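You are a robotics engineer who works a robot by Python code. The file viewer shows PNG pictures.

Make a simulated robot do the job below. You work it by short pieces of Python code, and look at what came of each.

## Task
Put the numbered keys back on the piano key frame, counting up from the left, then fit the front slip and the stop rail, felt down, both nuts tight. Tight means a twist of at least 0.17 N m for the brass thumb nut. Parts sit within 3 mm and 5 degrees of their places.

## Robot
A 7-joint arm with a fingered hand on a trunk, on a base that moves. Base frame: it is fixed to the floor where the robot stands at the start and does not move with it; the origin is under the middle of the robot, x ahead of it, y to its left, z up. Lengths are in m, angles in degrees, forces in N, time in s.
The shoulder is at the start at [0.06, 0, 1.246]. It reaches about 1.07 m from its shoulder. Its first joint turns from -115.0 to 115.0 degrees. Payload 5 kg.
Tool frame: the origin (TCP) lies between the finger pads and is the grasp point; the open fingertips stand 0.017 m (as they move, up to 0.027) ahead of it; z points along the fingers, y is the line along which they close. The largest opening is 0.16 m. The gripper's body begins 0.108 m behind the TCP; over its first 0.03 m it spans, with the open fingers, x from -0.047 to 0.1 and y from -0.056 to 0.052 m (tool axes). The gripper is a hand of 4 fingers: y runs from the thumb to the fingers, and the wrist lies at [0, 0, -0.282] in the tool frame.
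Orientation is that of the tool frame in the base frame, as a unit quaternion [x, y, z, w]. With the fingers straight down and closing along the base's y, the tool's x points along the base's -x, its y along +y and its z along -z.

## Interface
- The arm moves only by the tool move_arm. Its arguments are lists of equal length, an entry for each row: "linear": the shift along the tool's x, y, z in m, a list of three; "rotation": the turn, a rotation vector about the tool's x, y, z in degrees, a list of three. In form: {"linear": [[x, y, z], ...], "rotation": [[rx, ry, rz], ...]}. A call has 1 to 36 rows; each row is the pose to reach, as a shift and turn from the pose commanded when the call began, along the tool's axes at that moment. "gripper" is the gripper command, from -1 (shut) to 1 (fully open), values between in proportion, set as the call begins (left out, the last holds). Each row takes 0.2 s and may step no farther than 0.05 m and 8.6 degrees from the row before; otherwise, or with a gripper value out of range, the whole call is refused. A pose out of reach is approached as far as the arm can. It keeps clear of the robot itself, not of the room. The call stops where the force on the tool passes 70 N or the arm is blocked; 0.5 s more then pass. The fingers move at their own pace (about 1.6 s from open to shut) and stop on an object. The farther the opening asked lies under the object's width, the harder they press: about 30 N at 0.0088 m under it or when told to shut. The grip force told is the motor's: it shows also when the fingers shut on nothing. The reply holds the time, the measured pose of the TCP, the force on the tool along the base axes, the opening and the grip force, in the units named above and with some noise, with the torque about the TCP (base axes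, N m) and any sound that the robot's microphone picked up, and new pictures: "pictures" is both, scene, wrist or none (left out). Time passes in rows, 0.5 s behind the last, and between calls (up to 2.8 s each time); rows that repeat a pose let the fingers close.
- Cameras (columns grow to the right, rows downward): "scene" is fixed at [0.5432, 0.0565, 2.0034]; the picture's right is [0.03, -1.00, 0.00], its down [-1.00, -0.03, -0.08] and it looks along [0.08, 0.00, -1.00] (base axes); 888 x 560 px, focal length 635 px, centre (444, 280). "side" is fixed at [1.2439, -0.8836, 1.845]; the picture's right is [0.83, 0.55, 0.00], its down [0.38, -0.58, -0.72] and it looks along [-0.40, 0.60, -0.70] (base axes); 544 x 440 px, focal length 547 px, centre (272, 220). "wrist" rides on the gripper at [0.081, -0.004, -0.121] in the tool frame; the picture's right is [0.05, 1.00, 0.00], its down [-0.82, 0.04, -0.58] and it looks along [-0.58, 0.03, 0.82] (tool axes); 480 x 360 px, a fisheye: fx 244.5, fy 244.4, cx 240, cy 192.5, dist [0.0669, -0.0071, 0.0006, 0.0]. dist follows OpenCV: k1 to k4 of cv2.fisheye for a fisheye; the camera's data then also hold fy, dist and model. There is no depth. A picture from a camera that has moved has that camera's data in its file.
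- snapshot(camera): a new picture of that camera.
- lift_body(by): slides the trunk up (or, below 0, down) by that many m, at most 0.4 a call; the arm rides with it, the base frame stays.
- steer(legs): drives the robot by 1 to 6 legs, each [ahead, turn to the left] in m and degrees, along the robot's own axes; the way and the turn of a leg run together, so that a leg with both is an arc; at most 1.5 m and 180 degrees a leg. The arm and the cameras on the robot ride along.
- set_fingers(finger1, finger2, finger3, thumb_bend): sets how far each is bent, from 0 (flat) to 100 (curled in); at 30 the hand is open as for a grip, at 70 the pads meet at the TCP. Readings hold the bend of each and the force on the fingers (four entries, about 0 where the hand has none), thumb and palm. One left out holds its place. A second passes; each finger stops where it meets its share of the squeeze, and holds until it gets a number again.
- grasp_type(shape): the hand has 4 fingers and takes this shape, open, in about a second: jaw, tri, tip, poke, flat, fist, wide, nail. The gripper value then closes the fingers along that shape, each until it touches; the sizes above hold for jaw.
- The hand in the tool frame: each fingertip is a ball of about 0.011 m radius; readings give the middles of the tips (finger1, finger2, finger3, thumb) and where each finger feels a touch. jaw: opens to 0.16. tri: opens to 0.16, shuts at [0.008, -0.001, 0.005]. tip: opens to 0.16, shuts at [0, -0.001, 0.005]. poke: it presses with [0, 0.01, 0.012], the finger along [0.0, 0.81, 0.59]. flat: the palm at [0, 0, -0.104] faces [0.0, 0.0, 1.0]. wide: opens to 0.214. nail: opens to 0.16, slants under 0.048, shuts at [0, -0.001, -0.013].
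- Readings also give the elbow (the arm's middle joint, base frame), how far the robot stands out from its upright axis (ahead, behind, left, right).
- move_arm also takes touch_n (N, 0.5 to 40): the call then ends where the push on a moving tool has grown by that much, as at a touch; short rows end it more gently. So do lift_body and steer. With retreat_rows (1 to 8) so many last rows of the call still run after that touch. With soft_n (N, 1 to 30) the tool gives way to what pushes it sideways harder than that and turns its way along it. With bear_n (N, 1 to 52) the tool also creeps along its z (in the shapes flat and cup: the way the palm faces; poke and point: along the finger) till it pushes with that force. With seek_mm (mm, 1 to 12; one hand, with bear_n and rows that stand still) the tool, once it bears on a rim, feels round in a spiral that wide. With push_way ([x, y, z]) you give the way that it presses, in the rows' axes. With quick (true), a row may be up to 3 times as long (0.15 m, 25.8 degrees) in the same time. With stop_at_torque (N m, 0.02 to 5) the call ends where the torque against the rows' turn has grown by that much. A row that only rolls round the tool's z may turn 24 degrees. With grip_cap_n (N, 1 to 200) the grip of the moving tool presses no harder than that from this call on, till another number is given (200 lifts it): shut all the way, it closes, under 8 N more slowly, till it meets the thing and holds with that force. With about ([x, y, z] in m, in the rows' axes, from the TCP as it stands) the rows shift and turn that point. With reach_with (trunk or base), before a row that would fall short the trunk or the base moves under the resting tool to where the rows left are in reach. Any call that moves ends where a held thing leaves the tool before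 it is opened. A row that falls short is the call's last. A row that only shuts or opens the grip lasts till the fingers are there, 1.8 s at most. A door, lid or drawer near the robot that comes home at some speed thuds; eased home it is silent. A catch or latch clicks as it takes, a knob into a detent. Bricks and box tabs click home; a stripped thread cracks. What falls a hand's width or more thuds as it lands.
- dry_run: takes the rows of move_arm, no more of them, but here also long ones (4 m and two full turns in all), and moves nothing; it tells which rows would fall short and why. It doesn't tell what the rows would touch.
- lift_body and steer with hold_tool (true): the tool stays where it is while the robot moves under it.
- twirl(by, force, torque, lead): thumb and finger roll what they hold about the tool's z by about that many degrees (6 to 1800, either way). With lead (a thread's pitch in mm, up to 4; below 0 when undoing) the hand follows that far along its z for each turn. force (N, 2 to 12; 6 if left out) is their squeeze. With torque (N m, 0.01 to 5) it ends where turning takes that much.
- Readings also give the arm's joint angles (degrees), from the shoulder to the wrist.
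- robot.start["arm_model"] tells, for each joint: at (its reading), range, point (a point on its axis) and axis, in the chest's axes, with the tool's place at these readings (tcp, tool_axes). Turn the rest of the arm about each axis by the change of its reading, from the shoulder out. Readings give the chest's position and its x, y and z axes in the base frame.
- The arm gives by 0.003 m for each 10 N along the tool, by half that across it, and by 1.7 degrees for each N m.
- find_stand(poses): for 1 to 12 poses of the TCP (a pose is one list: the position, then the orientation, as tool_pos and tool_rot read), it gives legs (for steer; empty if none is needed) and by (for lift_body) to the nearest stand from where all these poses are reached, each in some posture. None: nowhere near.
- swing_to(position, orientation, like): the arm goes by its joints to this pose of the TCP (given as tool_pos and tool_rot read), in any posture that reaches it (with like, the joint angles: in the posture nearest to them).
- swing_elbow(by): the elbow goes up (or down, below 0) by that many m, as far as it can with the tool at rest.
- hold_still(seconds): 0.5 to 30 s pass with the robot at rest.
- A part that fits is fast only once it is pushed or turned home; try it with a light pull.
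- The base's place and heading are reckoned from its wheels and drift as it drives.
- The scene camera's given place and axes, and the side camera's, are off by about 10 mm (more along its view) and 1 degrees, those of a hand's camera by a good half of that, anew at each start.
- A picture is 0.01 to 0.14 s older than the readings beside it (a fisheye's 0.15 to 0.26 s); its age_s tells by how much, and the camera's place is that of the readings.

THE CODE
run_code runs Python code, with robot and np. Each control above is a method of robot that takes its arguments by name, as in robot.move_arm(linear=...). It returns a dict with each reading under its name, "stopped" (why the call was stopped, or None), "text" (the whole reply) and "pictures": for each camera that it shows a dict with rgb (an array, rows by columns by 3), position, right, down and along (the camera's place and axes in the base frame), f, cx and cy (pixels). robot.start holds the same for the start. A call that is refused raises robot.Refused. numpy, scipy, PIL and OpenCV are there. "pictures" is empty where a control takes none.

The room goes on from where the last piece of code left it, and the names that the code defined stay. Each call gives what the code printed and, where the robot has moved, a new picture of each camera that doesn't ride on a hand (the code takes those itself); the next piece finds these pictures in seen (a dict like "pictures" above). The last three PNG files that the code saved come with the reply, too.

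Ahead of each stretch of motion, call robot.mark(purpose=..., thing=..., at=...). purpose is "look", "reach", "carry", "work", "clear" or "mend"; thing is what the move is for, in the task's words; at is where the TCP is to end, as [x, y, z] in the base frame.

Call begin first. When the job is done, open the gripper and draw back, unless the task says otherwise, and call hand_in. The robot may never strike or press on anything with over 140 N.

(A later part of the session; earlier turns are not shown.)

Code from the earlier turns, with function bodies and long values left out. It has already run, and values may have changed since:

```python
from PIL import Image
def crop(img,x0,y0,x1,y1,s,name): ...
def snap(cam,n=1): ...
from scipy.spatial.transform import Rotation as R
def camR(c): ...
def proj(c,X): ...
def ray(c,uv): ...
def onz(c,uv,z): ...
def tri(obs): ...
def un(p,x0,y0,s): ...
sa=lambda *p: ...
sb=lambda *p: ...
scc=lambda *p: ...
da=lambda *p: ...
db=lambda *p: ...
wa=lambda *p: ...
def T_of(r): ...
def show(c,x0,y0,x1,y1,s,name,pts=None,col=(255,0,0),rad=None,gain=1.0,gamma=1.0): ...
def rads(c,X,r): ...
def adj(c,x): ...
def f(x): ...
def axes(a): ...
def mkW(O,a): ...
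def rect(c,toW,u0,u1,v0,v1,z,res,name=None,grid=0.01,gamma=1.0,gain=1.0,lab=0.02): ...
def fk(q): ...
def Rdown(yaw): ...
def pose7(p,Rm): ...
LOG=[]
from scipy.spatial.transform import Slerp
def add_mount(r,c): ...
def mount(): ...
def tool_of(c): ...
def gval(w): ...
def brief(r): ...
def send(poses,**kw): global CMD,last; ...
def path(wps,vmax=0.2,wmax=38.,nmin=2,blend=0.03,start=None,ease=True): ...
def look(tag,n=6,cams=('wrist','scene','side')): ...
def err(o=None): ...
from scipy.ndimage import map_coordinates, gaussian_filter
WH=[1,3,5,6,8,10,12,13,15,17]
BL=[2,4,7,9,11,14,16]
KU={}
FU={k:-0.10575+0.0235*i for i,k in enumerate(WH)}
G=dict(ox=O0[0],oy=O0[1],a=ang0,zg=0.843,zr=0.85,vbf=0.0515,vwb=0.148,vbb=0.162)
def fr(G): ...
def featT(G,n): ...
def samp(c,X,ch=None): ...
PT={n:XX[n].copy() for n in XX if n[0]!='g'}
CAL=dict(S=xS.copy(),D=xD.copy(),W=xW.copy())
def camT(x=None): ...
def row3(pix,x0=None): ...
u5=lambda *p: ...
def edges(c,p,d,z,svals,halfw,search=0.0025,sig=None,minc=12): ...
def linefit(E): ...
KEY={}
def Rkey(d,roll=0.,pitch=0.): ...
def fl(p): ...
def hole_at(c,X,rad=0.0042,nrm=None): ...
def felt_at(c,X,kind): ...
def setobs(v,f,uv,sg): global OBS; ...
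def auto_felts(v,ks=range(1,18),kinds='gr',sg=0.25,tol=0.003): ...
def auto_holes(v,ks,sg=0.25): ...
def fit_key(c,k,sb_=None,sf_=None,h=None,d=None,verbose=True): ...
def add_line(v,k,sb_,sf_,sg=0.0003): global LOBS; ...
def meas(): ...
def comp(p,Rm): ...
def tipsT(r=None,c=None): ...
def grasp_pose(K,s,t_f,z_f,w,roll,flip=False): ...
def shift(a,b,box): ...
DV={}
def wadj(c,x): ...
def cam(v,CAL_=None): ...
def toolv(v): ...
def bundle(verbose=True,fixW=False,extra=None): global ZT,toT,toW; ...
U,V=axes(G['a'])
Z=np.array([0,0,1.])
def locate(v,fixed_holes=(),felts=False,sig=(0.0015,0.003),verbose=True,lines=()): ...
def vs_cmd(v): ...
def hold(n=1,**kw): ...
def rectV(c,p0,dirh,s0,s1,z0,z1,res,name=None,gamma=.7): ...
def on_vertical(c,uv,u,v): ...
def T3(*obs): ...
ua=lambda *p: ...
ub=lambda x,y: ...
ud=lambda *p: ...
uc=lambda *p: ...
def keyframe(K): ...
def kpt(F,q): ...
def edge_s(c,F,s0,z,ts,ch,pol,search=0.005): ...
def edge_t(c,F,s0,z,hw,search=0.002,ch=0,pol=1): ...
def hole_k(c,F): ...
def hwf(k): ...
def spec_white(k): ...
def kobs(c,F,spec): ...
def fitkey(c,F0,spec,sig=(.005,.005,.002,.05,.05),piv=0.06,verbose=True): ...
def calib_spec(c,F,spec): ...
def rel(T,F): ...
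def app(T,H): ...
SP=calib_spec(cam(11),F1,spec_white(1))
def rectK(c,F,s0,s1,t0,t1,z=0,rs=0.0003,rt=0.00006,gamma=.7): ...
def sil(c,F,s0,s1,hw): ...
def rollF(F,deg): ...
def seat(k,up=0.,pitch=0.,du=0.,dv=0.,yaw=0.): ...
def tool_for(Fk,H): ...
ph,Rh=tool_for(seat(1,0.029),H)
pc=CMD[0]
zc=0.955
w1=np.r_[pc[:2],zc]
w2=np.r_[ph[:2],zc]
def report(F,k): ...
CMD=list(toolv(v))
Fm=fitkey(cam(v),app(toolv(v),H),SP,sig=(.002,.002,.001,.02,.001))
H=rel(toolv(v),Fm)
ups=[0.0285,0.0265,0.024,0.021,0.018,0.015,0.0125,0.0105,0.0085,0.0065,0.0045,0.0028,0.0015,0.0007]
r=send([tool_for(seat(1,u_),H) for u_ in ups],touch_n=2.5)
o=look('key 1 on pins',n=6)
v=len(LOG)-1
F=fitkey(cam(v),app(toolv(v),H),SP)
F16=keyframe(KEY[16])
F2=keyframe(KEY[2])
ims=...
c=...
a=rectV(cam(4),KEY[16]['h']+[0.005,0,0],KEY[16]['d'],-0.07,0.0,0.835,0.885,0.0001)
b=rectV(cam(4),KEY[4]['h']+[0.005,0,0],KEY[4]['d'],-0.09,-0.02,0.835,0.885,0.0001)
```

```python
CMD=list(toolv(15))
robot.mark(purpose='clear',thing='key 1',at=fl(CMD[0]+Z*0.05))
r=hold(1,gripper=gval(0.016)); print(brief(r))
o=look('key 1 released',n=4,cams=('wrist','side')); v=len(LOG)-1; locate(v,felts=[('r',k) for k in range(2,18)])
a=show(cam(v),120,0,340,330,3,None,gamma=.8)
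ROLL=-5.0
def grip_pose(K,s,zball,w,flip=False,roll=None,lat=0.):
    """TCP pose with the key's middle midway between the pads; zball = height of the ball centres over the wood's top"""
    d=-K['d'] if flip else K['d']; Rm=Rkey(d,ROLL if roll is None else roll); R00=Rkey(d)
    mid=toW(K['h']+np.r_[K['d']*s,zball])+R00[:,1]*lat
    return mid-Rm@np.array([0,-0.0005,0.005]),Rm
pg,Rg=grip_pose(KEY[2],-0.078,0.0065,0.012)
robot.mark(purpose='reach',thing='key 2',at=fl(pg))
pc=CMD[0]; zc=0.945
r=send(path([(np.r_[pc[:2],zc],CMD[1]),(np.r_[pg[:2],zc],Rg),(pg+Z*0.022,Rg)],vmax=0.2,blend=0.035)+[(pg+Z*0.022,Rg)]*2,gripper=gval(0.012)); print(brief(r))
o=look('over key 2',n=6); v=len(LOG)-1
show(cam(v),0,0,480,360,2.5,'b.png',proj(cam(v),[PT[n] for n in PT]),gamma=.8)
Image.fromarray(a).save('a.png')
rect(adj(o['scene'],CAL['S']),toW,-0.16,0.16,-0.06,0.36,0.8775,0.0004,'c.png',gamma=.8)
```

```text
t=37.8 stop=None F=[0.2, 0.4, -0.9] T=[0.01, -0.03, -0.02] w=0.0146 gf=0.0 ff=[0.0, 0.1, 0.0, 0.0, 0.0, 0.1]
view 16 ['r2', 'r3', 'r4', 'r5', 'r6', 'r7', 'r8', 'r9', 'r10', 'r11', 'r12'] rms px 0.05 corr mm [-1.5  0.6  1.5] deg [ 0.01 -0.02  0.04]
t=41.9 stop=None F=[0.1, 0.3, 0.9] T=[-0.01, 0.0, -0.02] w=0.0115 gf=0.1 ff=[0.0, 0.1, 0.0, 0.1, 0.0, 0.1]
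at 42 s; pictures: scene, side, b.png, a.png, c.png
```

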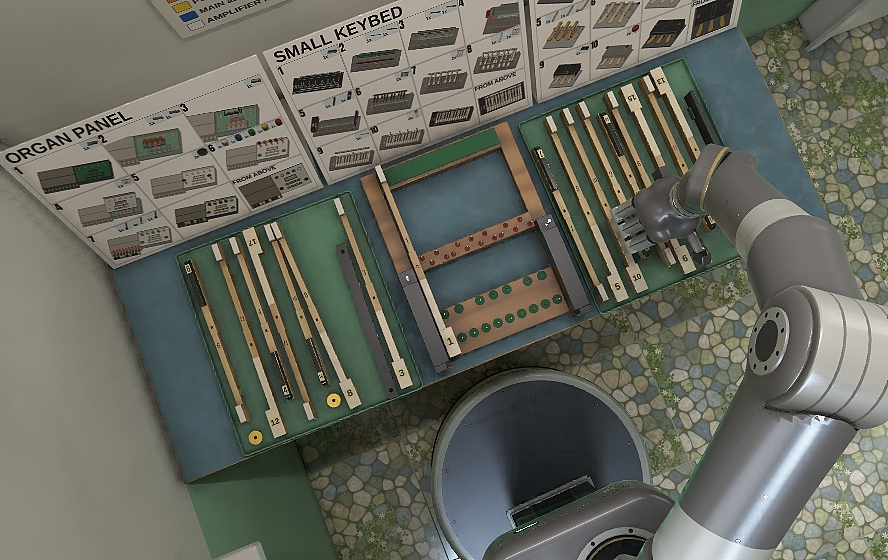

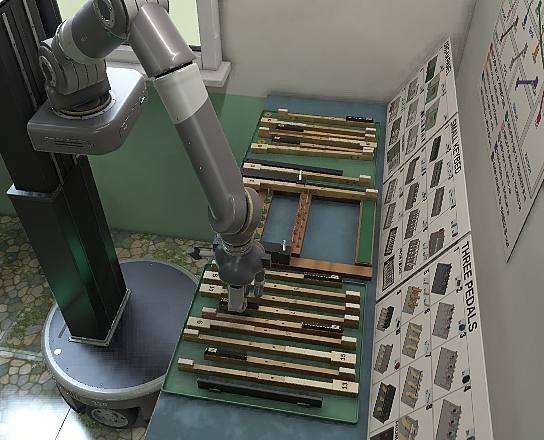

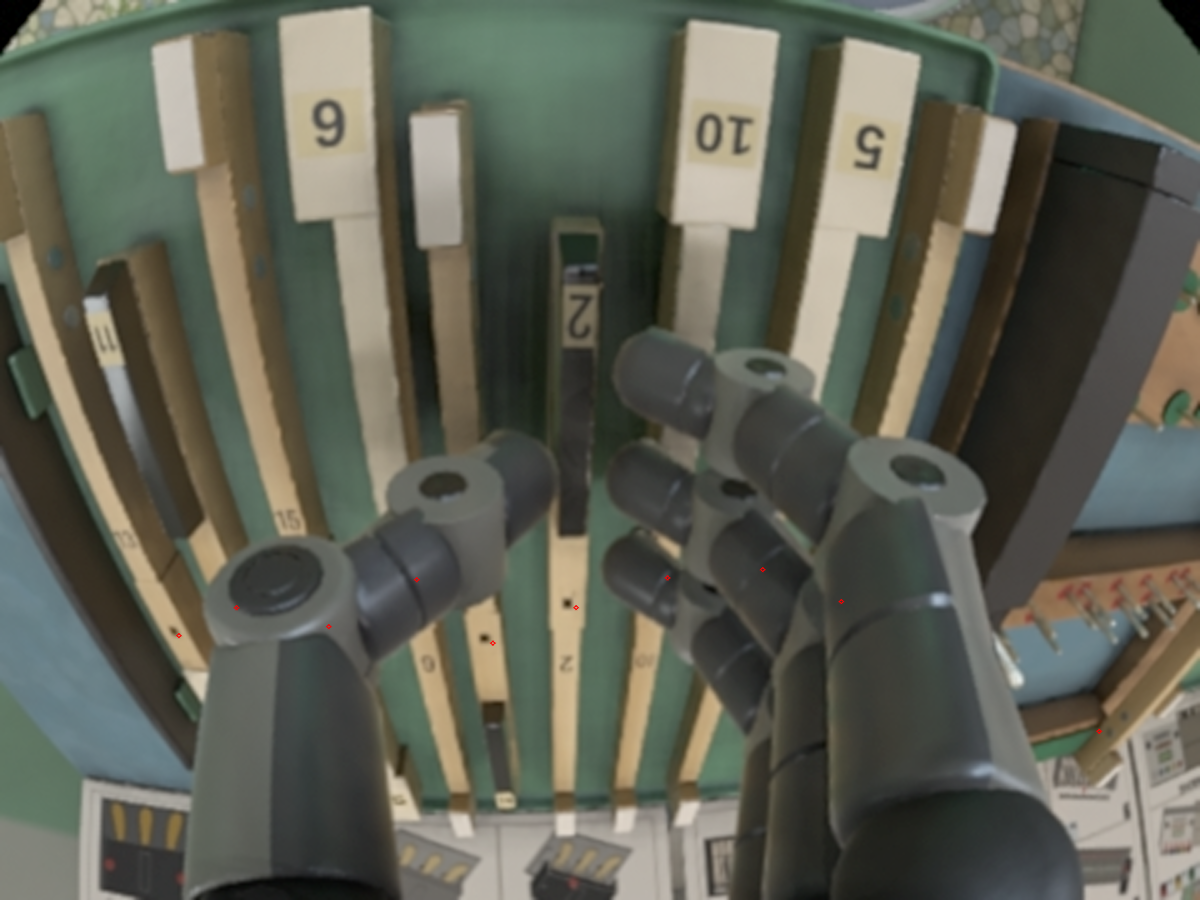

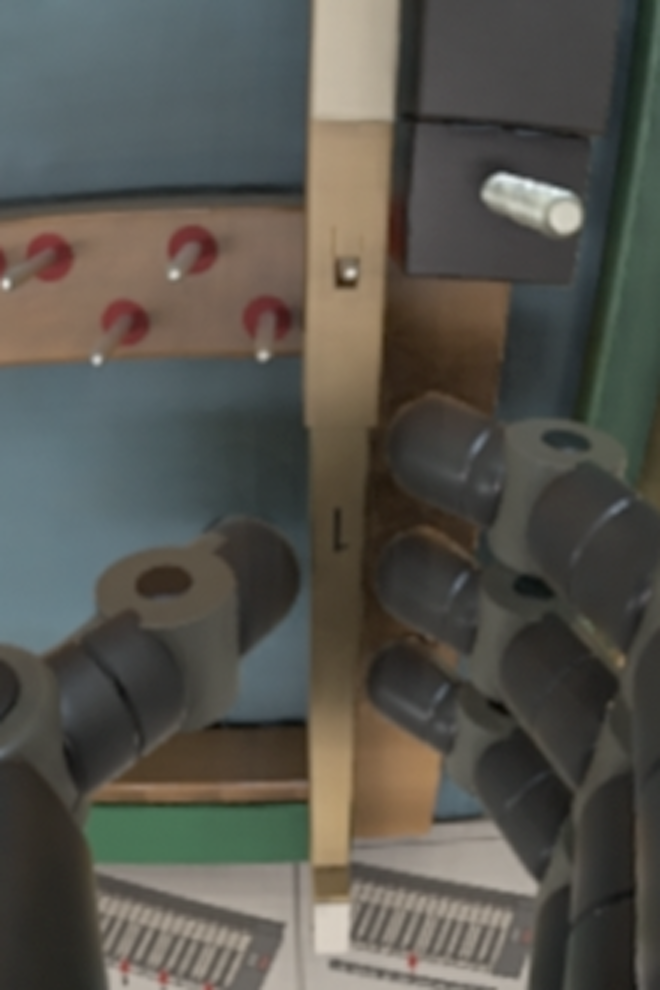

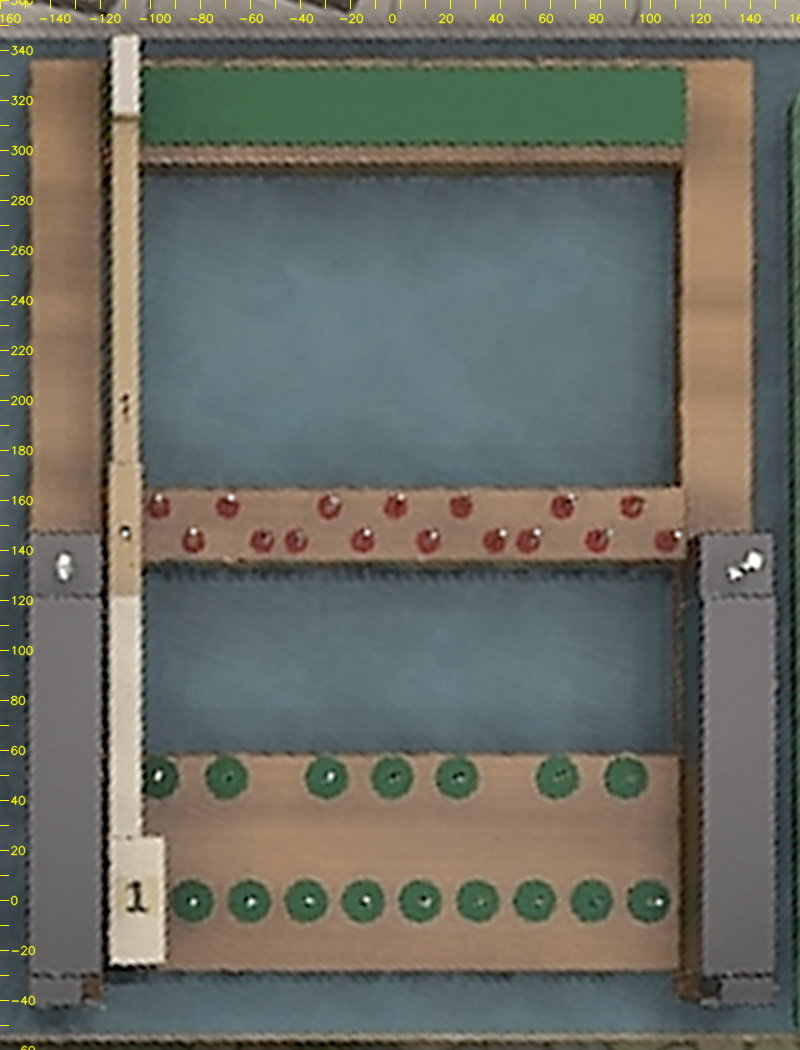

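```python
v2=len(LOG)-1; DV[v2]=np.r_[-U*0.003+V*0.003,0,0,0]
c=cam(v2)
for k,a in {2:(567,603),14:(484,638),13:(174,631)}.items(): setobs(v2,('p','h%d'%k),wa(*a),.4)
for v_ in (14,15): print(auto_felts(v_,range(2,18),'r'))
print(auto_holes(14,[3]), auto_holes(5,[3,8,16,17,4,12]), auto_holes(13,[3,16,17,4,12]))
bundle(False)
print(auto_holes(v2,[2,14,13]))
add_line(v2,2,np.arange(0.05,0.145,0.012),[-0.03,-0.02,-0.01],0.0002)
add_line(v2,10,np.arange(0.09,0.16,0.012),[-0.115,-0.107,-0.1],0.0003)
add_line(v2,14,np.arange(0.075,0.145,0.012),[-0.03,-0.02],0.0003)
add_line(v2,5,np.arange(0.13,0.16,0.012),[-0.115,-0.107,-0.1,-0.09],0.0003)
add_line(v2,6,np.arange(0.06,0.16,0.012),[-0.115,-0.105,-0.09,-0.08,-0.07],0.0003)
bundle(); U,V=axes(G['a'])
for v_ in (1,2,4,5,13,14,15,v2): print(v_,vs_cmd(v_))
```

```text
['r2:4.8', 'r3:4.7', 'r4:4.8', 'r5:4.8', 'r6:4.7', 'r7:4.8', 'r8:4.8', 'r9:4.7', 'r10:4.7', 'r11:4.7', 'r12:4.7', 'r14:4.7']
['r2:4.8', 'r3:4.8', 'r4:4.8', 'r5:4.8', 'r6:4.8', 'r7:4.8', 'r8:4.8', 'r9:4.8', 'r10:4.7', 'r11:4.7', 'r12:4.7']
[3] [3, 8, 16, 17, 4, 12] [3, 16, 17, 4, 12]
[2, 14, 13]
cost 66.0 n 831 ZT 0.8453
ox=0.58788(0.00085) oy=-0.05266(0.00099) a=0.40855(0.00189) zg=0.84273(0.00113) zr=0.85604(0.00111) vbf=0.05079(0.00011) vwb=0.14650(0.00020) vbb=0.16044(0.00021) 23.408205782529066
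W [ 3.8325 -4.7771 -8.1154  3.536   9.3299  5.6444] sd [0.7447 0.6663 1.1699 2.0312 1.5392 1.7658] cam in tool [ 0.089  -0.0009 -0.1244]
{0: 0.14, 1: 0.24, 13: 0.04, 14: 0.04, 15: 0.04, 17: 0.14, 2: 0.08, 4: 0.07, 5: 0.05, 'D': 0.17, 'S': 0.09, ('L', 'S'): 0.13, ('L', 0): 0.13, ('L', 2): 0.14, ('L', 4): 0.08, ('L', 17): 0.1, 'tips': 0.7}
 view 0 du,dv,dz [-0.3  0.7 -1.1] deg [-0.02  0.04 -0.17]
 view 1 du,dv,dz [ 0.5 -0.7  0.6] deg [-0.    0.06 -0.03]
 view 13 du,dv,dz [ 1.  -0.4  0.2] deg [-0.01 -0.06  0.05]
 view 14 du,dv,dz [ 0.3 -1.   0.4] deg [-0.03 -0.02 -0.05]
 view 15 du,dv,dz [-0.9  0.3  0.2] deg [0.01 0.01 0.03]
 view 17 du,dv,dz [-1.8  0.7  0.3] deg [ 0.1  -0.02  0.06]
 view 2 du,dv,dz [-0.1 -0.2 -0.6] deg [-0.05  0.    0.  ]
 view 4 du,dv,dz [ 1.6  0.3 -0.5] deg [ 0.   -0.    0.01]
 view 5 du,dv,dz [-0.6  0.5 -0. ] deg [0.02 0.02 0.03]
1 true-cmd mm [-1.6  1.2  0.1] deg [ 0.36  0.14 -0.11]
2 true-cmd mm [-2.5  0.3  1.3] deg [-0.05  0.22 -0.11]
4 true-cmd mm [-1.2  0.8  0.8] deg [0.28 0.07 0.13]
5 true-cmd mm [-1.6  1.2  1.6] deg [0.29 0.11 0.13]
13 true-cmd mm [ 0.4 -0.7 -2.5] deg [ 0.09 -0.11  0.12]
14 true-cmd mm [-0.6  0.9  0.2] deg [0.03 0.09 0.12]
15 true-cmd mm [0.9 1.2 1.9] deg [-0.25  0.32 -0.22]
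17 true-cmd mm [-0.8  1.9 -1. ] deg [ 0.13 -0.38 -0.01]
at 42 s; pictures: none, as the robot has not moved
```

```python
import copy
c=cam(v2); F2=keyframe(KEY[2])
def spec_black(k):
    return dict(L=[(-0.118,0.0127,0.0047),(-0.109,0.0127,0.0047)]+[(s_,0,hwf(k)) for s_ in(-0.014,)]+[(s_,0,0.0052) for s_ in np.arange(0.05,0.146,0.012)],
      S=copy.deepcopy(SB),hole=True)
SB={'labF':[-0.123,0.0127,np.linspace(-.003,.003,5),0,1],'labB':[-0.105,0.0127,np.linspace(-.003,.003,5),0,-1],'sharp':[-0.042,0.012,np.linspace(-.002,.002,5),0,1],'block':[0.151,0,np.linspace(-.003,.003,5),0,-1]}
SW=copy.deepcopy(SP['S'])
def spec(k):
    if k in BL: return spec_black(k)
    s=spec_white(k); s['S']=copy.deepcopy(SW); return s
SP=calib_spec(c,F2,spec_black(2)); SB=copy.deepcopy(SP['S'])
print([edge_t(c,F2,*l) for l in SP['L'][:4]])
F2=fitkey(c,F2,SP,piv=-0.078)
def K_of(F):
    U,V=axes(G['a']); d=np.array([F[1][:,0]@U,F[1][:,0]@V]); return dict(h=toT(F[0]),d=d/np.linalg.norm(d))
CMD=list(toolv(v2)); K=KEY[2]
pg,Rg=grip_pose(K,-0.078,0.006,0.012)
r=send(path([(pg+Z*0.012,Rg),(pg,Rg)],vmax=0.035,blend=0.004)+[(pg,Rg)]); print(brief(r),r.get('touch'))
o=look('around key 2',n=4,cams=('wrist',)); v=len(LOG)-1
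Fa=fitkey(cam(v),F2,SP,piv=-0.078,sig=(.003,.003,.002,.003,.01)); Ha=rel(toolv(v),Fa)
print('tips in key frame',np.round((np.array(r['fingertips'])-Ha[0])@Ha[1]*1000,1))
a=show(cam(v),160,30,320,350,3.2,None,gamma=.7)
if max(r['finger forces'])<2:
    r=hold(2,gripper=-1,grip_cap_n=18); print(brief(r),r['fingertips'],r.get('touch'))
    o=look('closed on key 2',n=4,cams=('wrist',)); v=len(LOG)-1
    Fb=fitkey(cam(v),app(toolv(v),Ha),SP,piv=-0.078,sig=(.002,.003,.001,.003,.02)); H=rel(toolv(v),Fb)
    print('tips in key frame',np.round((np.array(r['fingertips'])-H[0])@H[1]*1000,1))
    a=np.hstack([a,show(cam(v),160,30,320,350,3.2,None,gamma=.7)])
Image.fromarray(a).save('a.png')
```

```text
labF -123.00 -> -127.35 (0.418)  labB -105.00 -> -105.55 (0.426)  sharp -42.00 -> -43.20 (0.553)  block 151.00 -> 152.61 (0.340)
[(np.float64(0.00011121844913280316), np.float64(0.008452512084680064)), (np.float64(0.00019284609596490702), np.float64(0.008650825670041395)), (np.float64(2.1191639260439987e-05), np.float64(0.01327406239425416)), (np.float64(-9.69448952631703e-05), np.float64(0.010726418670161369))]
key fit: ds,dt,dz mm [ 0.03  0.1  -0.08] pitch(nose up),yaw deg [-0.   -0.04] obs ['labF', 'labB', 'sharp', 'block', 'hole'] 11 rms 0.32
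t=43.3 stop=None F=[0.2, 0.2, 0.4] T=[0.0, -0.02, 0.0] w=0.0115 gf=0.2 ff=[0.0, 0.1, 0.1, 0.0, 0.3, 0.0] None
key fit: ds,dt,dz mm [-1.49 -0.59  1.54] pitch(nose up),yaw deg [0.08 0.11] obs ['labF', 'labB', 'sharp', 'block', 'hole'] 11 rms 0.74
tips in key frame [[-108.4   16.4    4.7]
 [ -77.5   16.1    4.4]
 [ -47.8   16.3    5.5]
 [ -78.2  -19.4    4.2]]
t=44.6 stop=None F=[0.1, 0.3, -0.5] T=[0.02, -0.03, 0.0] w=0.0061 gf=18.1 ff=[5.6, 6.1, 5.4, 0.1, 16.9, 0.1] [[0.0301, 0.0134, 0.0062], [-0.0004, 0.0131, 0.0058], [-0.0305, 0.0135, 0.0054], [0.0004, -0.0153, 0.005]] [[0.0306, 0.0038, 0.0061], [-0.0008, 0.005, 0.0059], [-0.0303, 0.0046, 0.0063], [0.0002, -0.0055, 0.0061]]
key fit: ds,dt,dz mm [ 0.16 -0.47  0.89] pitch(nose up),yaw deg [0.05 0.25] obs ['labF', 'labB', 'sharp', 'block', 'hole'] 11 rms 0.50
tips in key frame [[-108.2   13.8    3.9]
 [ -77.7   13.3    4.5]
 [ -47.6   13.6    5.1]
 [ -78.6  -15.     2.7]]
at 45 s; pictures: scene, side, a.png
```

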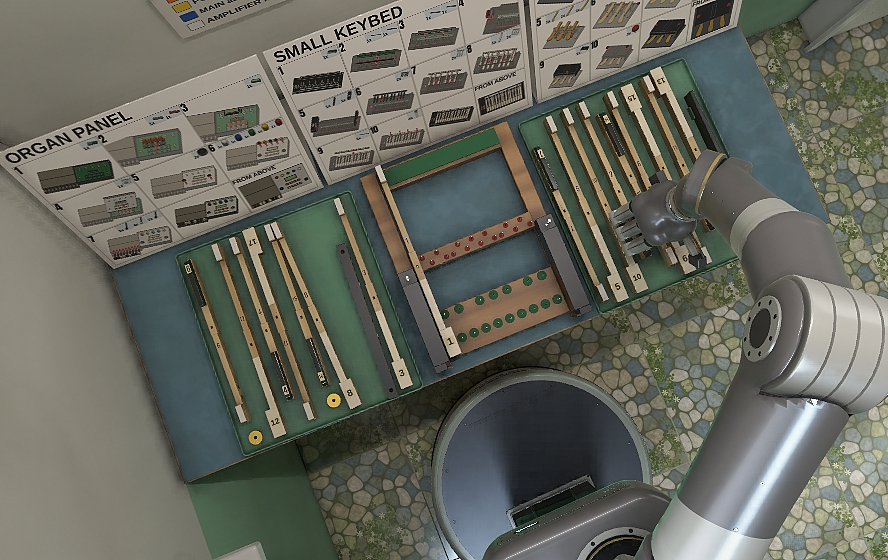

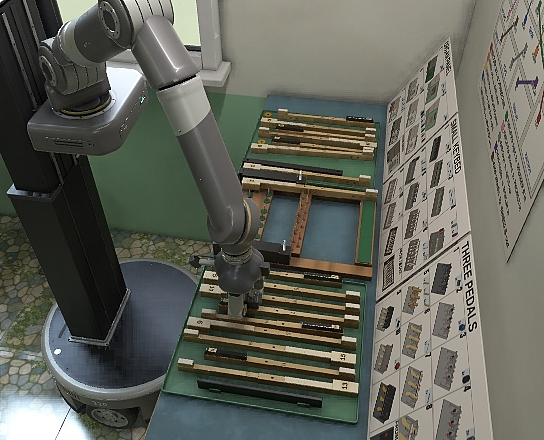

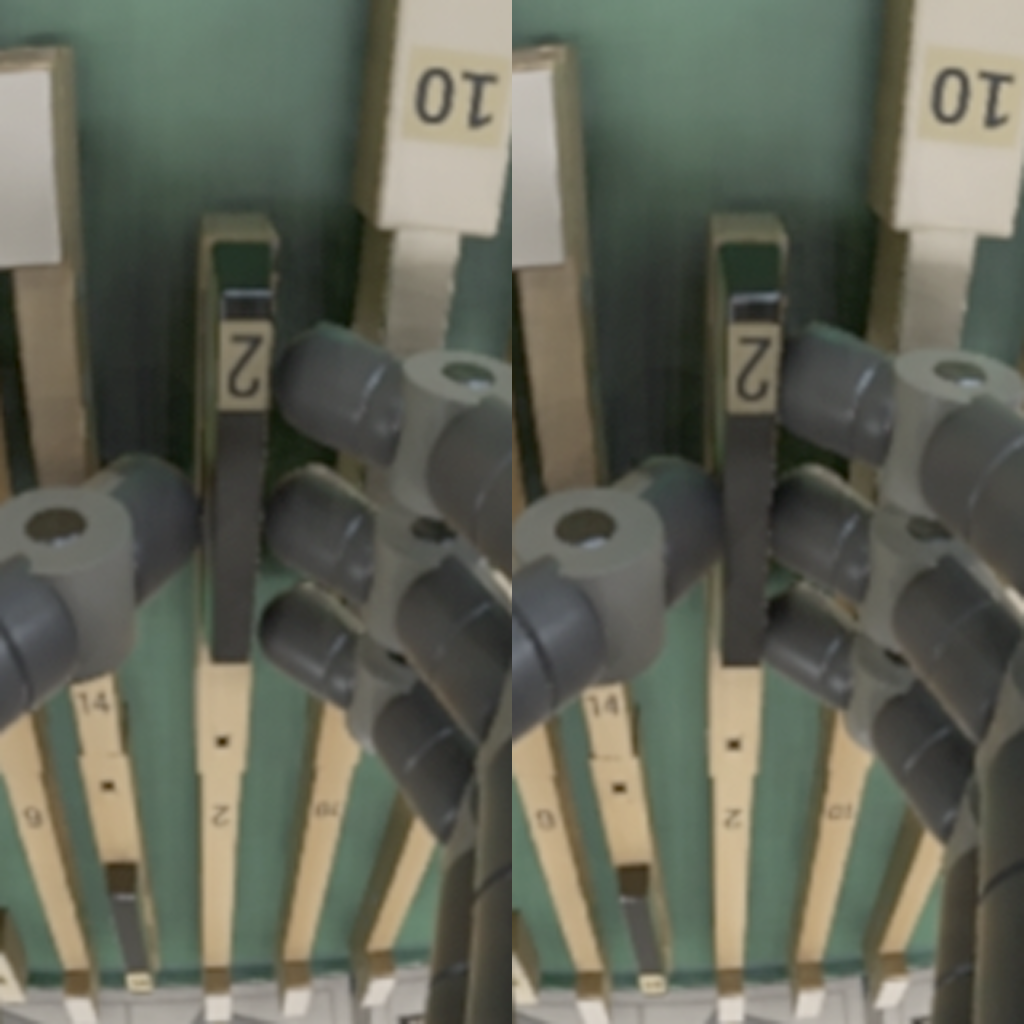

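```python
def edge_s(c,F,s0,z,ts,ch,pol,search=0.004):
    px=np.linalg.norm(np.diff(proj(c,kpt(F,[[s0,0,z],[s0+0.001,0,z]])),axis=0))
    search=search*max(1,min(3,0.8/px)); m=0.0025/px
    ss=np.arange(s0-search-m,s0+search+m,0.0001)
    Q=np.array([[s_,t_,z] for t_ in ts for s_ in ss]); v,ok=samp(c,kpt(F,Q))
    if not ok.all(): return None
    pr=np.log(v[:,ch].reshape(len(ts),-1).mean(0)+5)
    g=pol*np.gradient(gaussian_filter(pr,5/px,mode='nearest')); gg=np.where(np.abs(ss-s0)<search,g,-1e9); i=gg.argmax()
    if g[i]<=0: return None
    w=np.clip(g-0.5*g[i],0,None)*(np.abs(ss-ss[i])<0.002/px)
    return (w*ss).sum()/w.sum(),g[i]*10/px
SB['labF']=[-0.1235,0.0127,np.linspace(-.003,.003,5),0,1,0.002]
SP=calib_spec(cam(v2),keyframe(KEY[2]),spec_black(2)); SB=copy.deepcopy(SP['S'])
Fb=fitkey(cam(v),Fb,SP,piv=-0.078,sig=(.002,.003,.002,.002,.02)); H=rel(toolv(v),Fb)
print('tips in key frame',np.round((np.array(r['fingertips'])-H[0])@H[1]*1000,1))
ph,Rh=tool_for(seat(2,0.030),H)
robot.mark(purpose='carry',thing='key 2',at=fl(tool_for(seat(2,0.008,2),H)[0]))
pc=CMD[0]; zc=0.97
r=send(path([(pc+Z*0.03,CMD[1]),(np.r_[pc[:2],zc],CMD[1]),(np.r_[ph[:2],zc],Rh),(ph,Rh)],vmax=0.15,blend=0.025)+[(ph,Rh)]*2); print(brief(r),r['fingertips'])
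o=look('key 2 over pins',n=6); v=len(LOG)-1
locate(v,felts=[('g',k) for k in range(3,18)]+[('r',k) for k in range(3,18)]); print(vs_cmd(v))
F=fitkey(cam(v),app(toolv(v),H),SP,piv=-0.078); report(F,2)
show(cam(v),0,0,480,360,2.5,'a.png',proj(cam(v),toW([featT(G,(t_,k)) for k in range(1,18) for t_ in 'rg'])),col=(255,255,0),gamma=.8)
Image.fromarray(np.hstack([rectK(cam(v),F,-0.15,0.24,-0.016,0.016,z_,0.0004,0.00008) for z_ in(0,0.0127)])).save('b.png')
```

```text
labF -123.50 -> -122.22 (0.346)  labB -105.55 -> -105.55 (0.426)  sharp -43.20 -> -43.21 (0.550)  block 152.61 -> 152.60 (0.342)
Traceback (most recent call last):
  File "code44", line 15, in <module>
    Fb=fitkey(cam(v),Fb,SP,piv=-0.078,sig=(.002,.003,.002,.002,.02)); H=rel(toolv(v),Fb)
  File "code35", line 56, in fitkey
    O=kobs(c,mk(x),spec)
  File "code35", line 43, in kobs
    for n,(s_,z,ts,ch,pol) in spec['S'].items():
          ^^^^^^^^^^^^^^^^
ValueError: too many values to unpack (expected 5)
at 45 s; pictures: none, as the robot has not moved
```

```python
def kobs(c,F,spec):
    O=[]
    for s_,z,hw in spec['L']:
        e=edge_t(c,F,s_,z,hw)
        if e and abs(e[1]-2*hw)<0.0012: O.append(('t',np.array([s_,0,z]),proj(c,kpt(F,[s_,e[0],z]))[0],.25))
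    for n,p in spec['S'].items():
        e=edge_s(c,F,*p)
        if e and e[1]>0.06: O.append((n,np.array([p[0],0,p[1]]),proj(c,kpt(F,[e[0],0,p[1]]))[0],.25))
    if spec['hole']:
        q=hole_k(c,F)
        if q is not None: O.append(('hole',np.zeros(3),proj(c,kpt(F,q))[0],.2))
    return O
Fb=fitkey(cam(v),Fb,SP,piv=-0.078,sig=(.002,.003,.002,.002,.02)); H=rel(toolv(v),Fb)
print('tips in key frame',np.round((np.array(r['fingertips'])-H[0])@H[1]*1000,1))
ph,Rh=tool_for(seat(2,0.030),H)
robot.mark(purpose='carry',thing='key 2',at=fl(tool_for(seat(2,0.008,2),H)[0]))
pc=CMD[0]; zc=0.97
r=send(path([(np.r_[pc[:2],zc],CMD[1]),(np.r_[ph[:2],zc],Rh),(ph,Rh)],vmax=0.15,blend=0.025)+[(ph,Rh)]*2); print(brief(r),r['fingertips'])
o=look('key 2 over pins',n=6); v=len(LOG)-1
locate(v,felts=[('g',k) for k in range(3,18)]+[('r',k) for k in range(3,18)]); print(vs_cmd(v))
F=fitkey(cam(v),app(toolv(v),H),SP,piv=-0.078); report(F,2)
show(cam(v),0,0,480,360,2.5,'a.png',proj(cam(v),toW([featT(G,(t_,k)) for k in range(1,18) for t_ in 'rg'])),col=(255,255,0),gamma=.8)
Image.fromarray(np.hstack([rectK(cam(v),F,-0.15,0.24,-0.016,0.016,z_,0.0004,0.00008) for z_ in(0,0.0127)])).save('b.png')
```

```text
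key fit: ds,dt,dz mm [-0.17 -0.02  0.24] pitch(nose up),yaw deg [0.04 0.01] obs ['labF', 'labB', 'sharp', 'block', 'hole'] 11 rms 0.48
tips in key frame [[-108.    13.9    3.7]
 [ -77.5   13.4    4.2]
 [ -47.4   13.6    4.9]
 [ -78.4  -15.     2.5]]
t=49.3 stop=None F=[0.0, 0.1, 0.1] T=[-0.02, 0.06, -0.03] w=0.0059 gf=18.0 ff=[5.9, 5.9, 5.4, 0.1, 16.8, 0.1] [[0.0301, 0.0134, 0.0062], [-0.0004, 0.0131, 0.0058], [-0.0305, 0.0135, 0.0054], [0.0004, -0.0153, 0.005]]
view 20 ['g3', 'g4', 'g5', 'g6', 'g7', 'g8', 'g9', 'g10', 'g11', 'g12', 'g13', 'g14', 'g15', 'g16', 'r12', 'r13', 'r15', 'r16', 'r17'] rms px 0.10 corr mm [ 0.5  0.8 -0.7] deg [-0.06  0.12  0.04]
true-cmd mm [ 0.9 -3.   0.6] deg [-0.13  0.23  0.21]
key fit: ds,dt,dz mm [-0.13  0.02 -0.02] pitch(nose up),yaw deg [1.18 0.15] obs ['labF', 'labB', 'sharp', 'block', 'hole'] 10 rms 1.29
hole foot off pin (u,v,up) mm [ 0.3  -3.66 28.77] front off pin [ 0.99 -3.63 31.26]
at 49 s; pictures: scene, side, a.png, b.png
```

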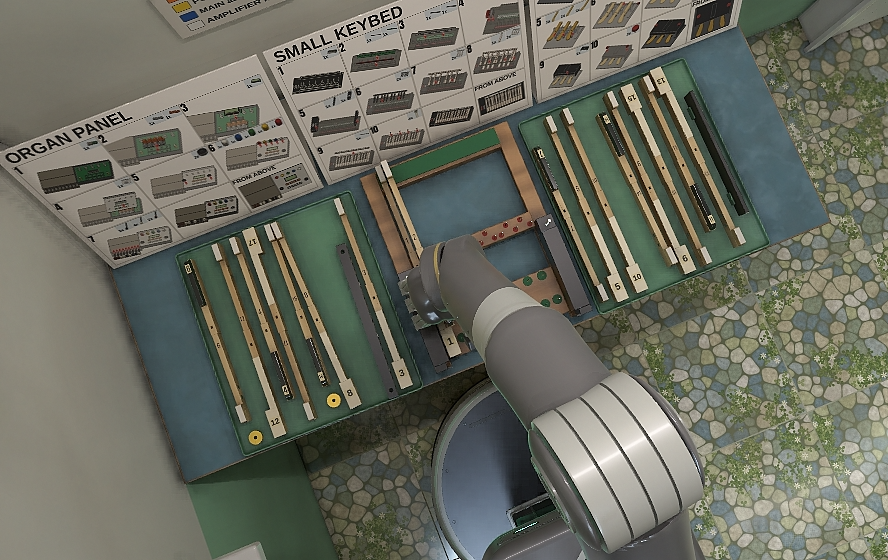

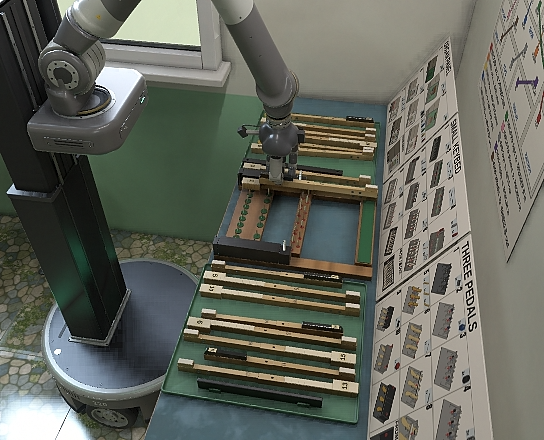

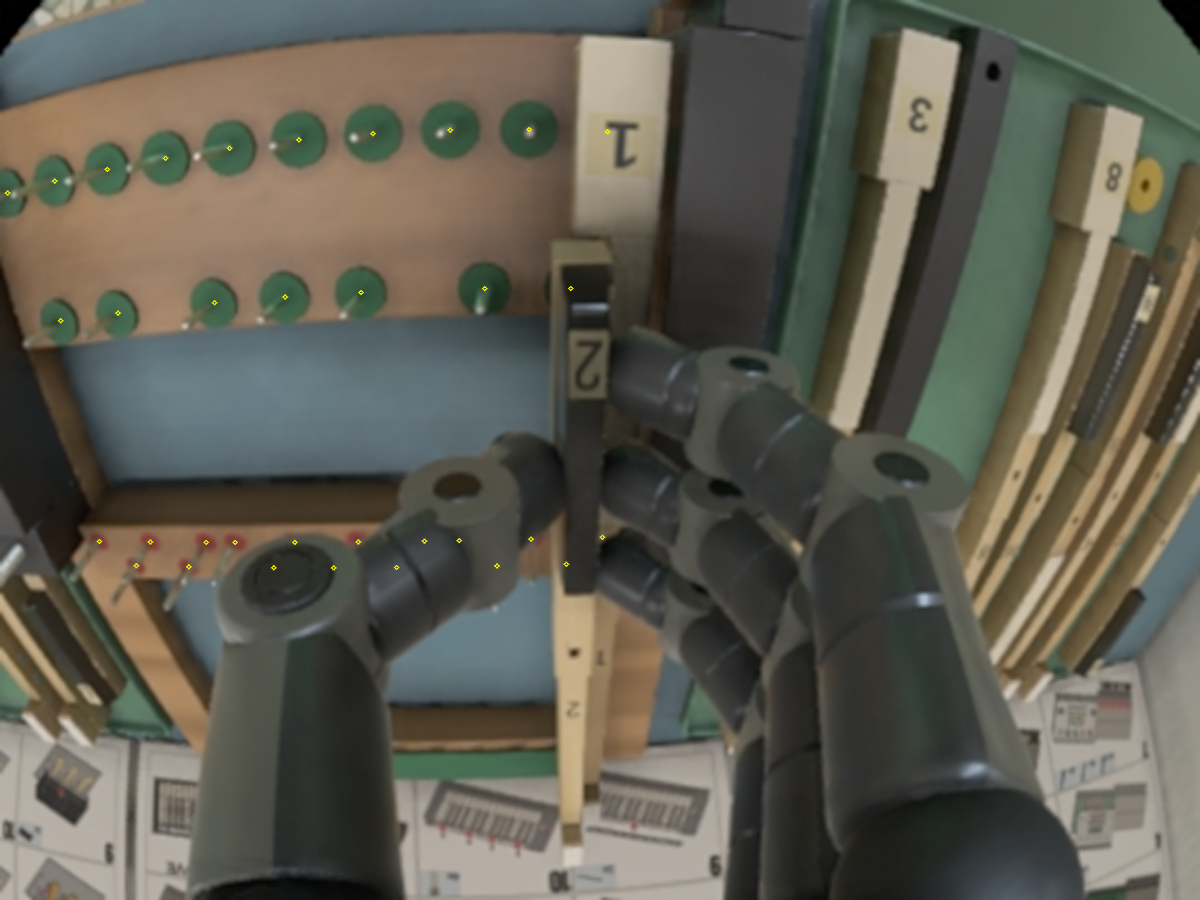

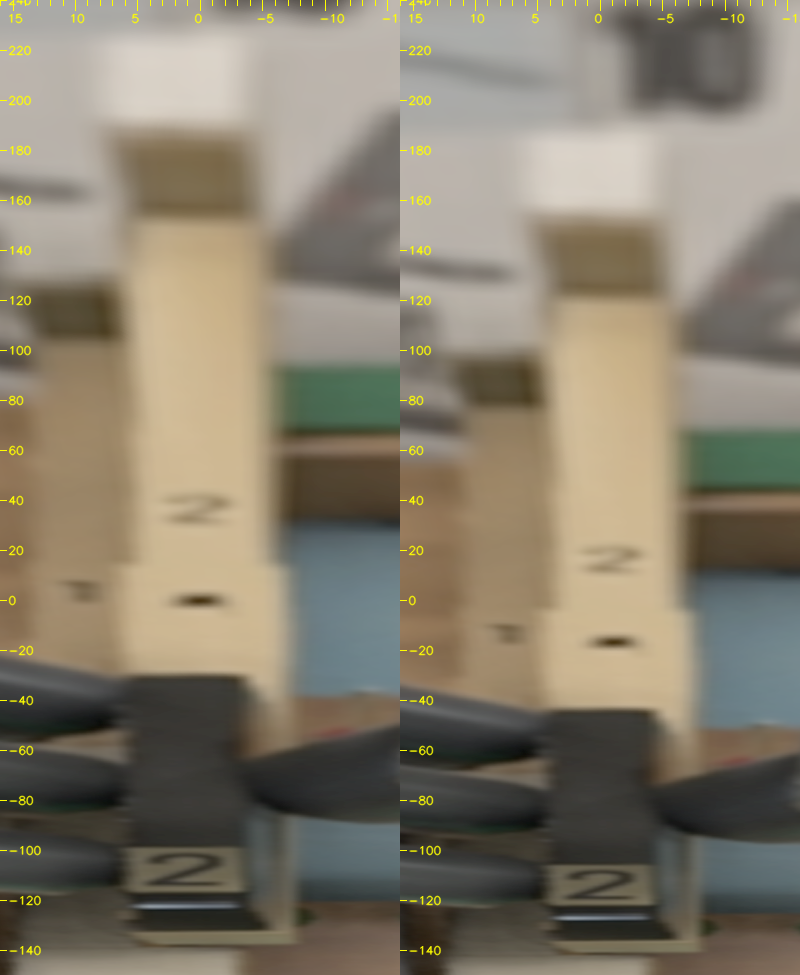

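```python
vb=v-1
ims=[]
for v_ in (v2+1,vb,v):
    ims.append(show(cam(v_),208,85,258,175,8,None,gamma=.7))
for i,v_ in enumerate((v2+1,vb,v)):
    ims[i]=np.vstack([ims[i],show(cam(v_),208,300,258,355,8,None,gamma=.7)])
Image.fromarray(np.hstack(ims)).save('a.png')
def lat(c,F,s0,z,hw,ch=0,pol=1):
    e=edge_t(c,F,s0,z,hw,ch=ch,pol=pol); return None if e is None else (round((e[0]-e[1]/2)*1000,2),round((e[0]+e[1]/2)*1000,2))
for v_,F_ in((v2,F2),(v2+1,Fa),(vb,Fb),(v,F)):
    c=cam(v_); print(v_,'cam t %.1f'%((F_[1].T@(c['position']-F_[0]))[1]*1000),'label',lat(c,F_,-0.118,0.0127,0.0045),lat(c,F_,-0.109,0.0127,0.0045),'hole',np.round(hole_k(c,F_)*1000,2),'wood',lat(c,F_,-0.014,0,0.0065),lat(c,F_,0.1,0,0.0052),lat(c,F_,0.14,0,0.0052),'blocktop',lat(c,F_,0.167,0.014,0.0052,2))
```

```text
17 cam t -10.7 label (np.float64(-4.25), np.float64(4.21)) (np.float64(-4.26), np.float64(4.4)) hole [-0.03 -0.03  0.  ] wood (np.float64(-6.67), np.float64(6.61)) (np.float64(-5.42), np.float64(5.69)) (np.float64(-5.38), np.float64(5.57)) blocktop (np.float64(-4.72), np.float64(5.48))
18 cam t -12.6 label (np.float64(-4.19), np.float64(4.28)) (np.float64(-4.16), np.float64(4.29)) hole [-0.15 -0.12  0.  ] wood (np.float64(-7.03), np.float64(6.36)) (np.float64(-5.29), np.float64(5.47)) (np.float64(-5.06), np.float64(5.7)) blocktop (np.float64(-4.79), np.float64(5.29))
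19 cam t -11.7 label (np.float64(-4.17), np.float64(4.27)) (np.float64(-4.14), np.float64(4.15)) hole [-0.18 -0.13  0.  ] wood (np.float64(-6.57), np.float64(6.41)) (np.float64(-5.33), np.float64(5.66)) (np.float64(-5.16), np.float64(5.51)) blocktop (np.float64(-5.16), np.float64(4.98))
20 cam t -11.5 label (np.float64(-4.06), np.float64(4.17)) (np.float64(-3.9), np.float64(4.14)) hole [-0.11  0.05  0.  ] wood (np.float64(-7.02), np.float64(6.22)) (np.float64(-4.57), np.float64(5.52)) (np.float64(-5.37), np.float64(4.77)) blocktop (np.float64(-4.11), np.float64(5.65))
at 49 s; pictures: a.png
```

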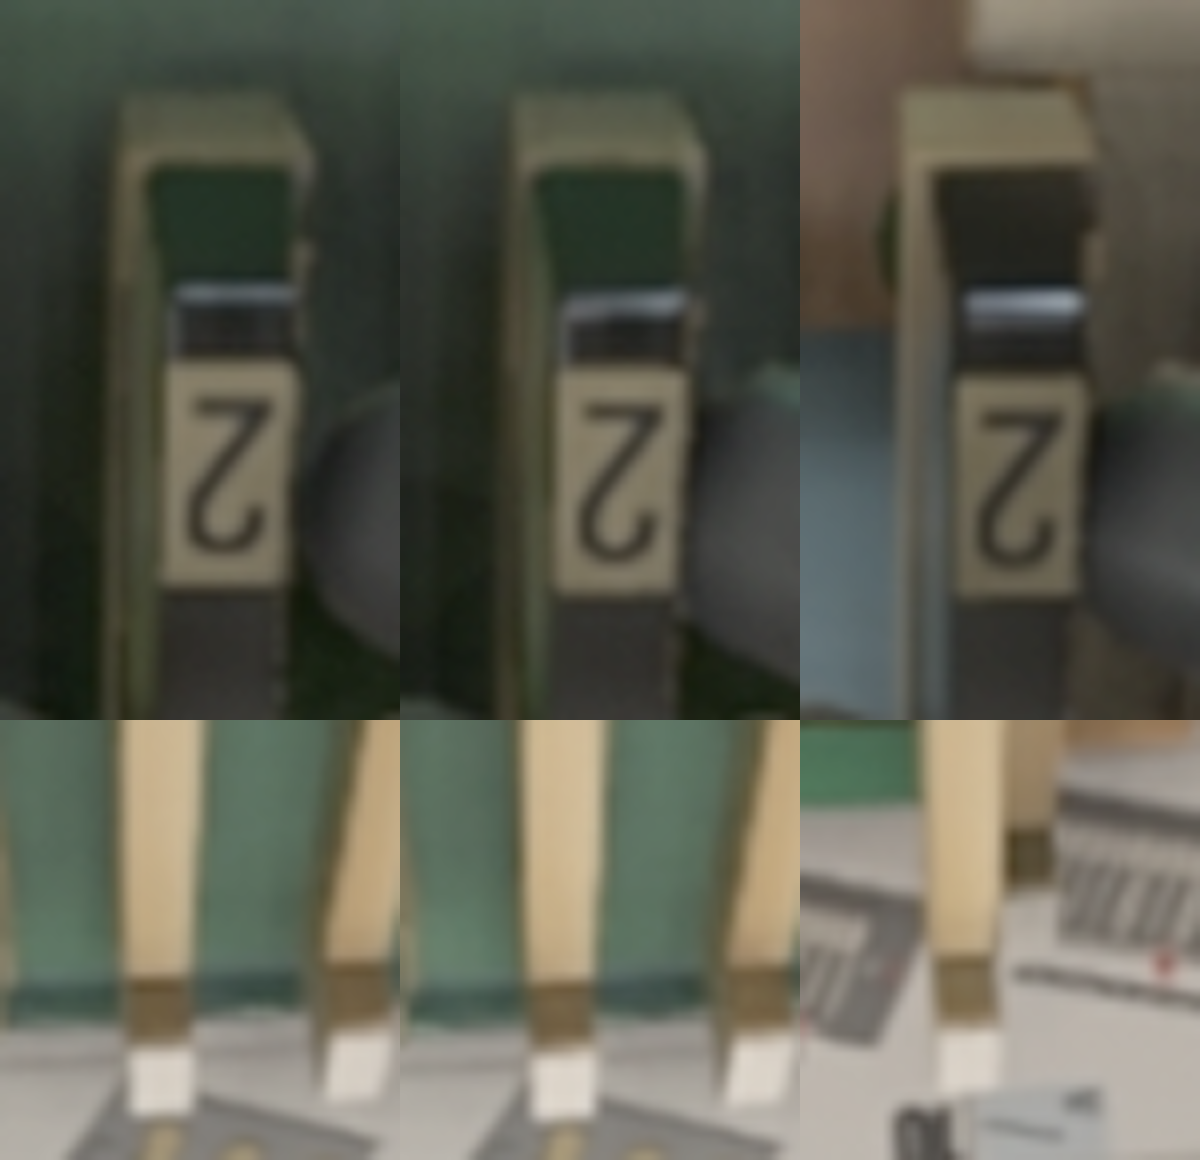

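```python
SPh=copy.deepcopy(SP); SPh['L']=SPh['L'][:2]   # over the frame the wood's edges are not reliable
F=fitkey(cam(v),rollF(F,-1.4),SPh,piv=-0.078,sig=(.002,.002,.001,.03,.005)); report(F,2)
H=rel(toolv(v),F); CMD=list(toolv(v))
def descent(k,H,up0,up1,pitch,du=0.0002,dv=0.):
    out=[]; pm,Rm=CMD; p1,R1=tool_for(seat(k,up0,0,du,dv),H); sl=Slerp([0,1],R.from_matrix([Rm,R1]))
    for a in(0.35,0.8,1.0): out.append((pm+(p1-pm)*a,sl(a).as_matrix()))
    n=int(np.ceil((up0-up1)/0.0026))
    for i in range(1,n+1):
        a=i/n; a=a if i<n else 1; u_=up0+(up1-up0)*a
        out.append(tool_for(seat(k,u_,pitch*np.clip((0.019-u_)/(0.019-up1),0,1),du,dv),H))
    return out
r=send(descent(2,H,0.028,0.0085,1.5),touch_n=3); print(brief(r),r['fingertips'],r.get('touch'))
o=look('key 2 on pins',n=6); v=len(LOG)-1
locate(v,felts=[('g',k) for k in range(3,18)]+[('r',k) for k in range(3,18)]); print(vs_cmd(v))
F=fitkey(cam(v),app(toolv(v),H),SPh,piv=-0.078,sig=(.002,.002,.001,.03,.005)); report(F,2)
show(cam(v),140,0,340,360,3.2,'a.png',gamma=.8)
show(o['side'],225,150,390,215,7,'b.png',gamma=.7)
```

```text
key fit: ds,dt,dz mm [ 0.02 -0.14 -0.03] pitch(nose up),yaw deg [-0.01  0.13] obs ['labF', 'labB', 'sharp', 'block', 'hole'] 1 rms 0.40
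hole foot off pin (u,v,up) mm [ 0.75 -3.64 28.76] front off pin [ 1.7  -3.6  31.24]
STOPPED stopped in row 8: the force on the tool changed by as much as was asked; the commanded pose now lies on the row's line, as far along as the tool got
t=51.4 stop=stopped in row 8: the force on the tool changed by as much as was asked; the commanded pose now lies on the row's line, as far along as the tool got F=[-1.2, -0.8, 0.5] T=[-0.01, 0.03, 0.0] w=0.0059 gf=17.3 ff=[5.5, 6.0, 5.9, 0.1, 17.1, 0.1] [[0.0303, 0.0126, 0.0076], [-0.0004, 0.0131, 0.0058], [-0.0305, 0.0135, 0.0054], [0.0004, -0.0153, 0.005]] [[0.0301, 0.0045, 0.0062], [-0.0004, 0.0051, 0.0068], [-0.0304, 0.0047, 0.0064], [-0.0003, -0.0063, 0.0065]]
view 21 ['g3', 'g4', 'g5', 'g6', 'g7', 'g8', 'g9', 'g10', 'g11', 'g12', 'g13', 'g14', 'g16', 'r12', 'r13', 'r15', 'r16', 'r17'] rms px 0.11 corr mm [-0.2 -0.2 -2. ] deg [ 0.13  0.02 -0.04]
true-cmd mm [-0.2  0.1 -1.8] deg [ 0.13  0.02 -0.04]
key fit: ds,dt,dz mm [ 0.09 -0.05  0.15] pitch(nose up),yaw deg [-1.32 -0.37] obs ['labF', 'labB', 'sharp', 'block', 'hole'] 1 rms 0.23
hole foot off pin (u,v,up) mm [ 1.33  0.79 24.35] front off pin [ 0.53  0.85 20.71]
at 51 s; pictures: scene, side, a.png, b.png
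```

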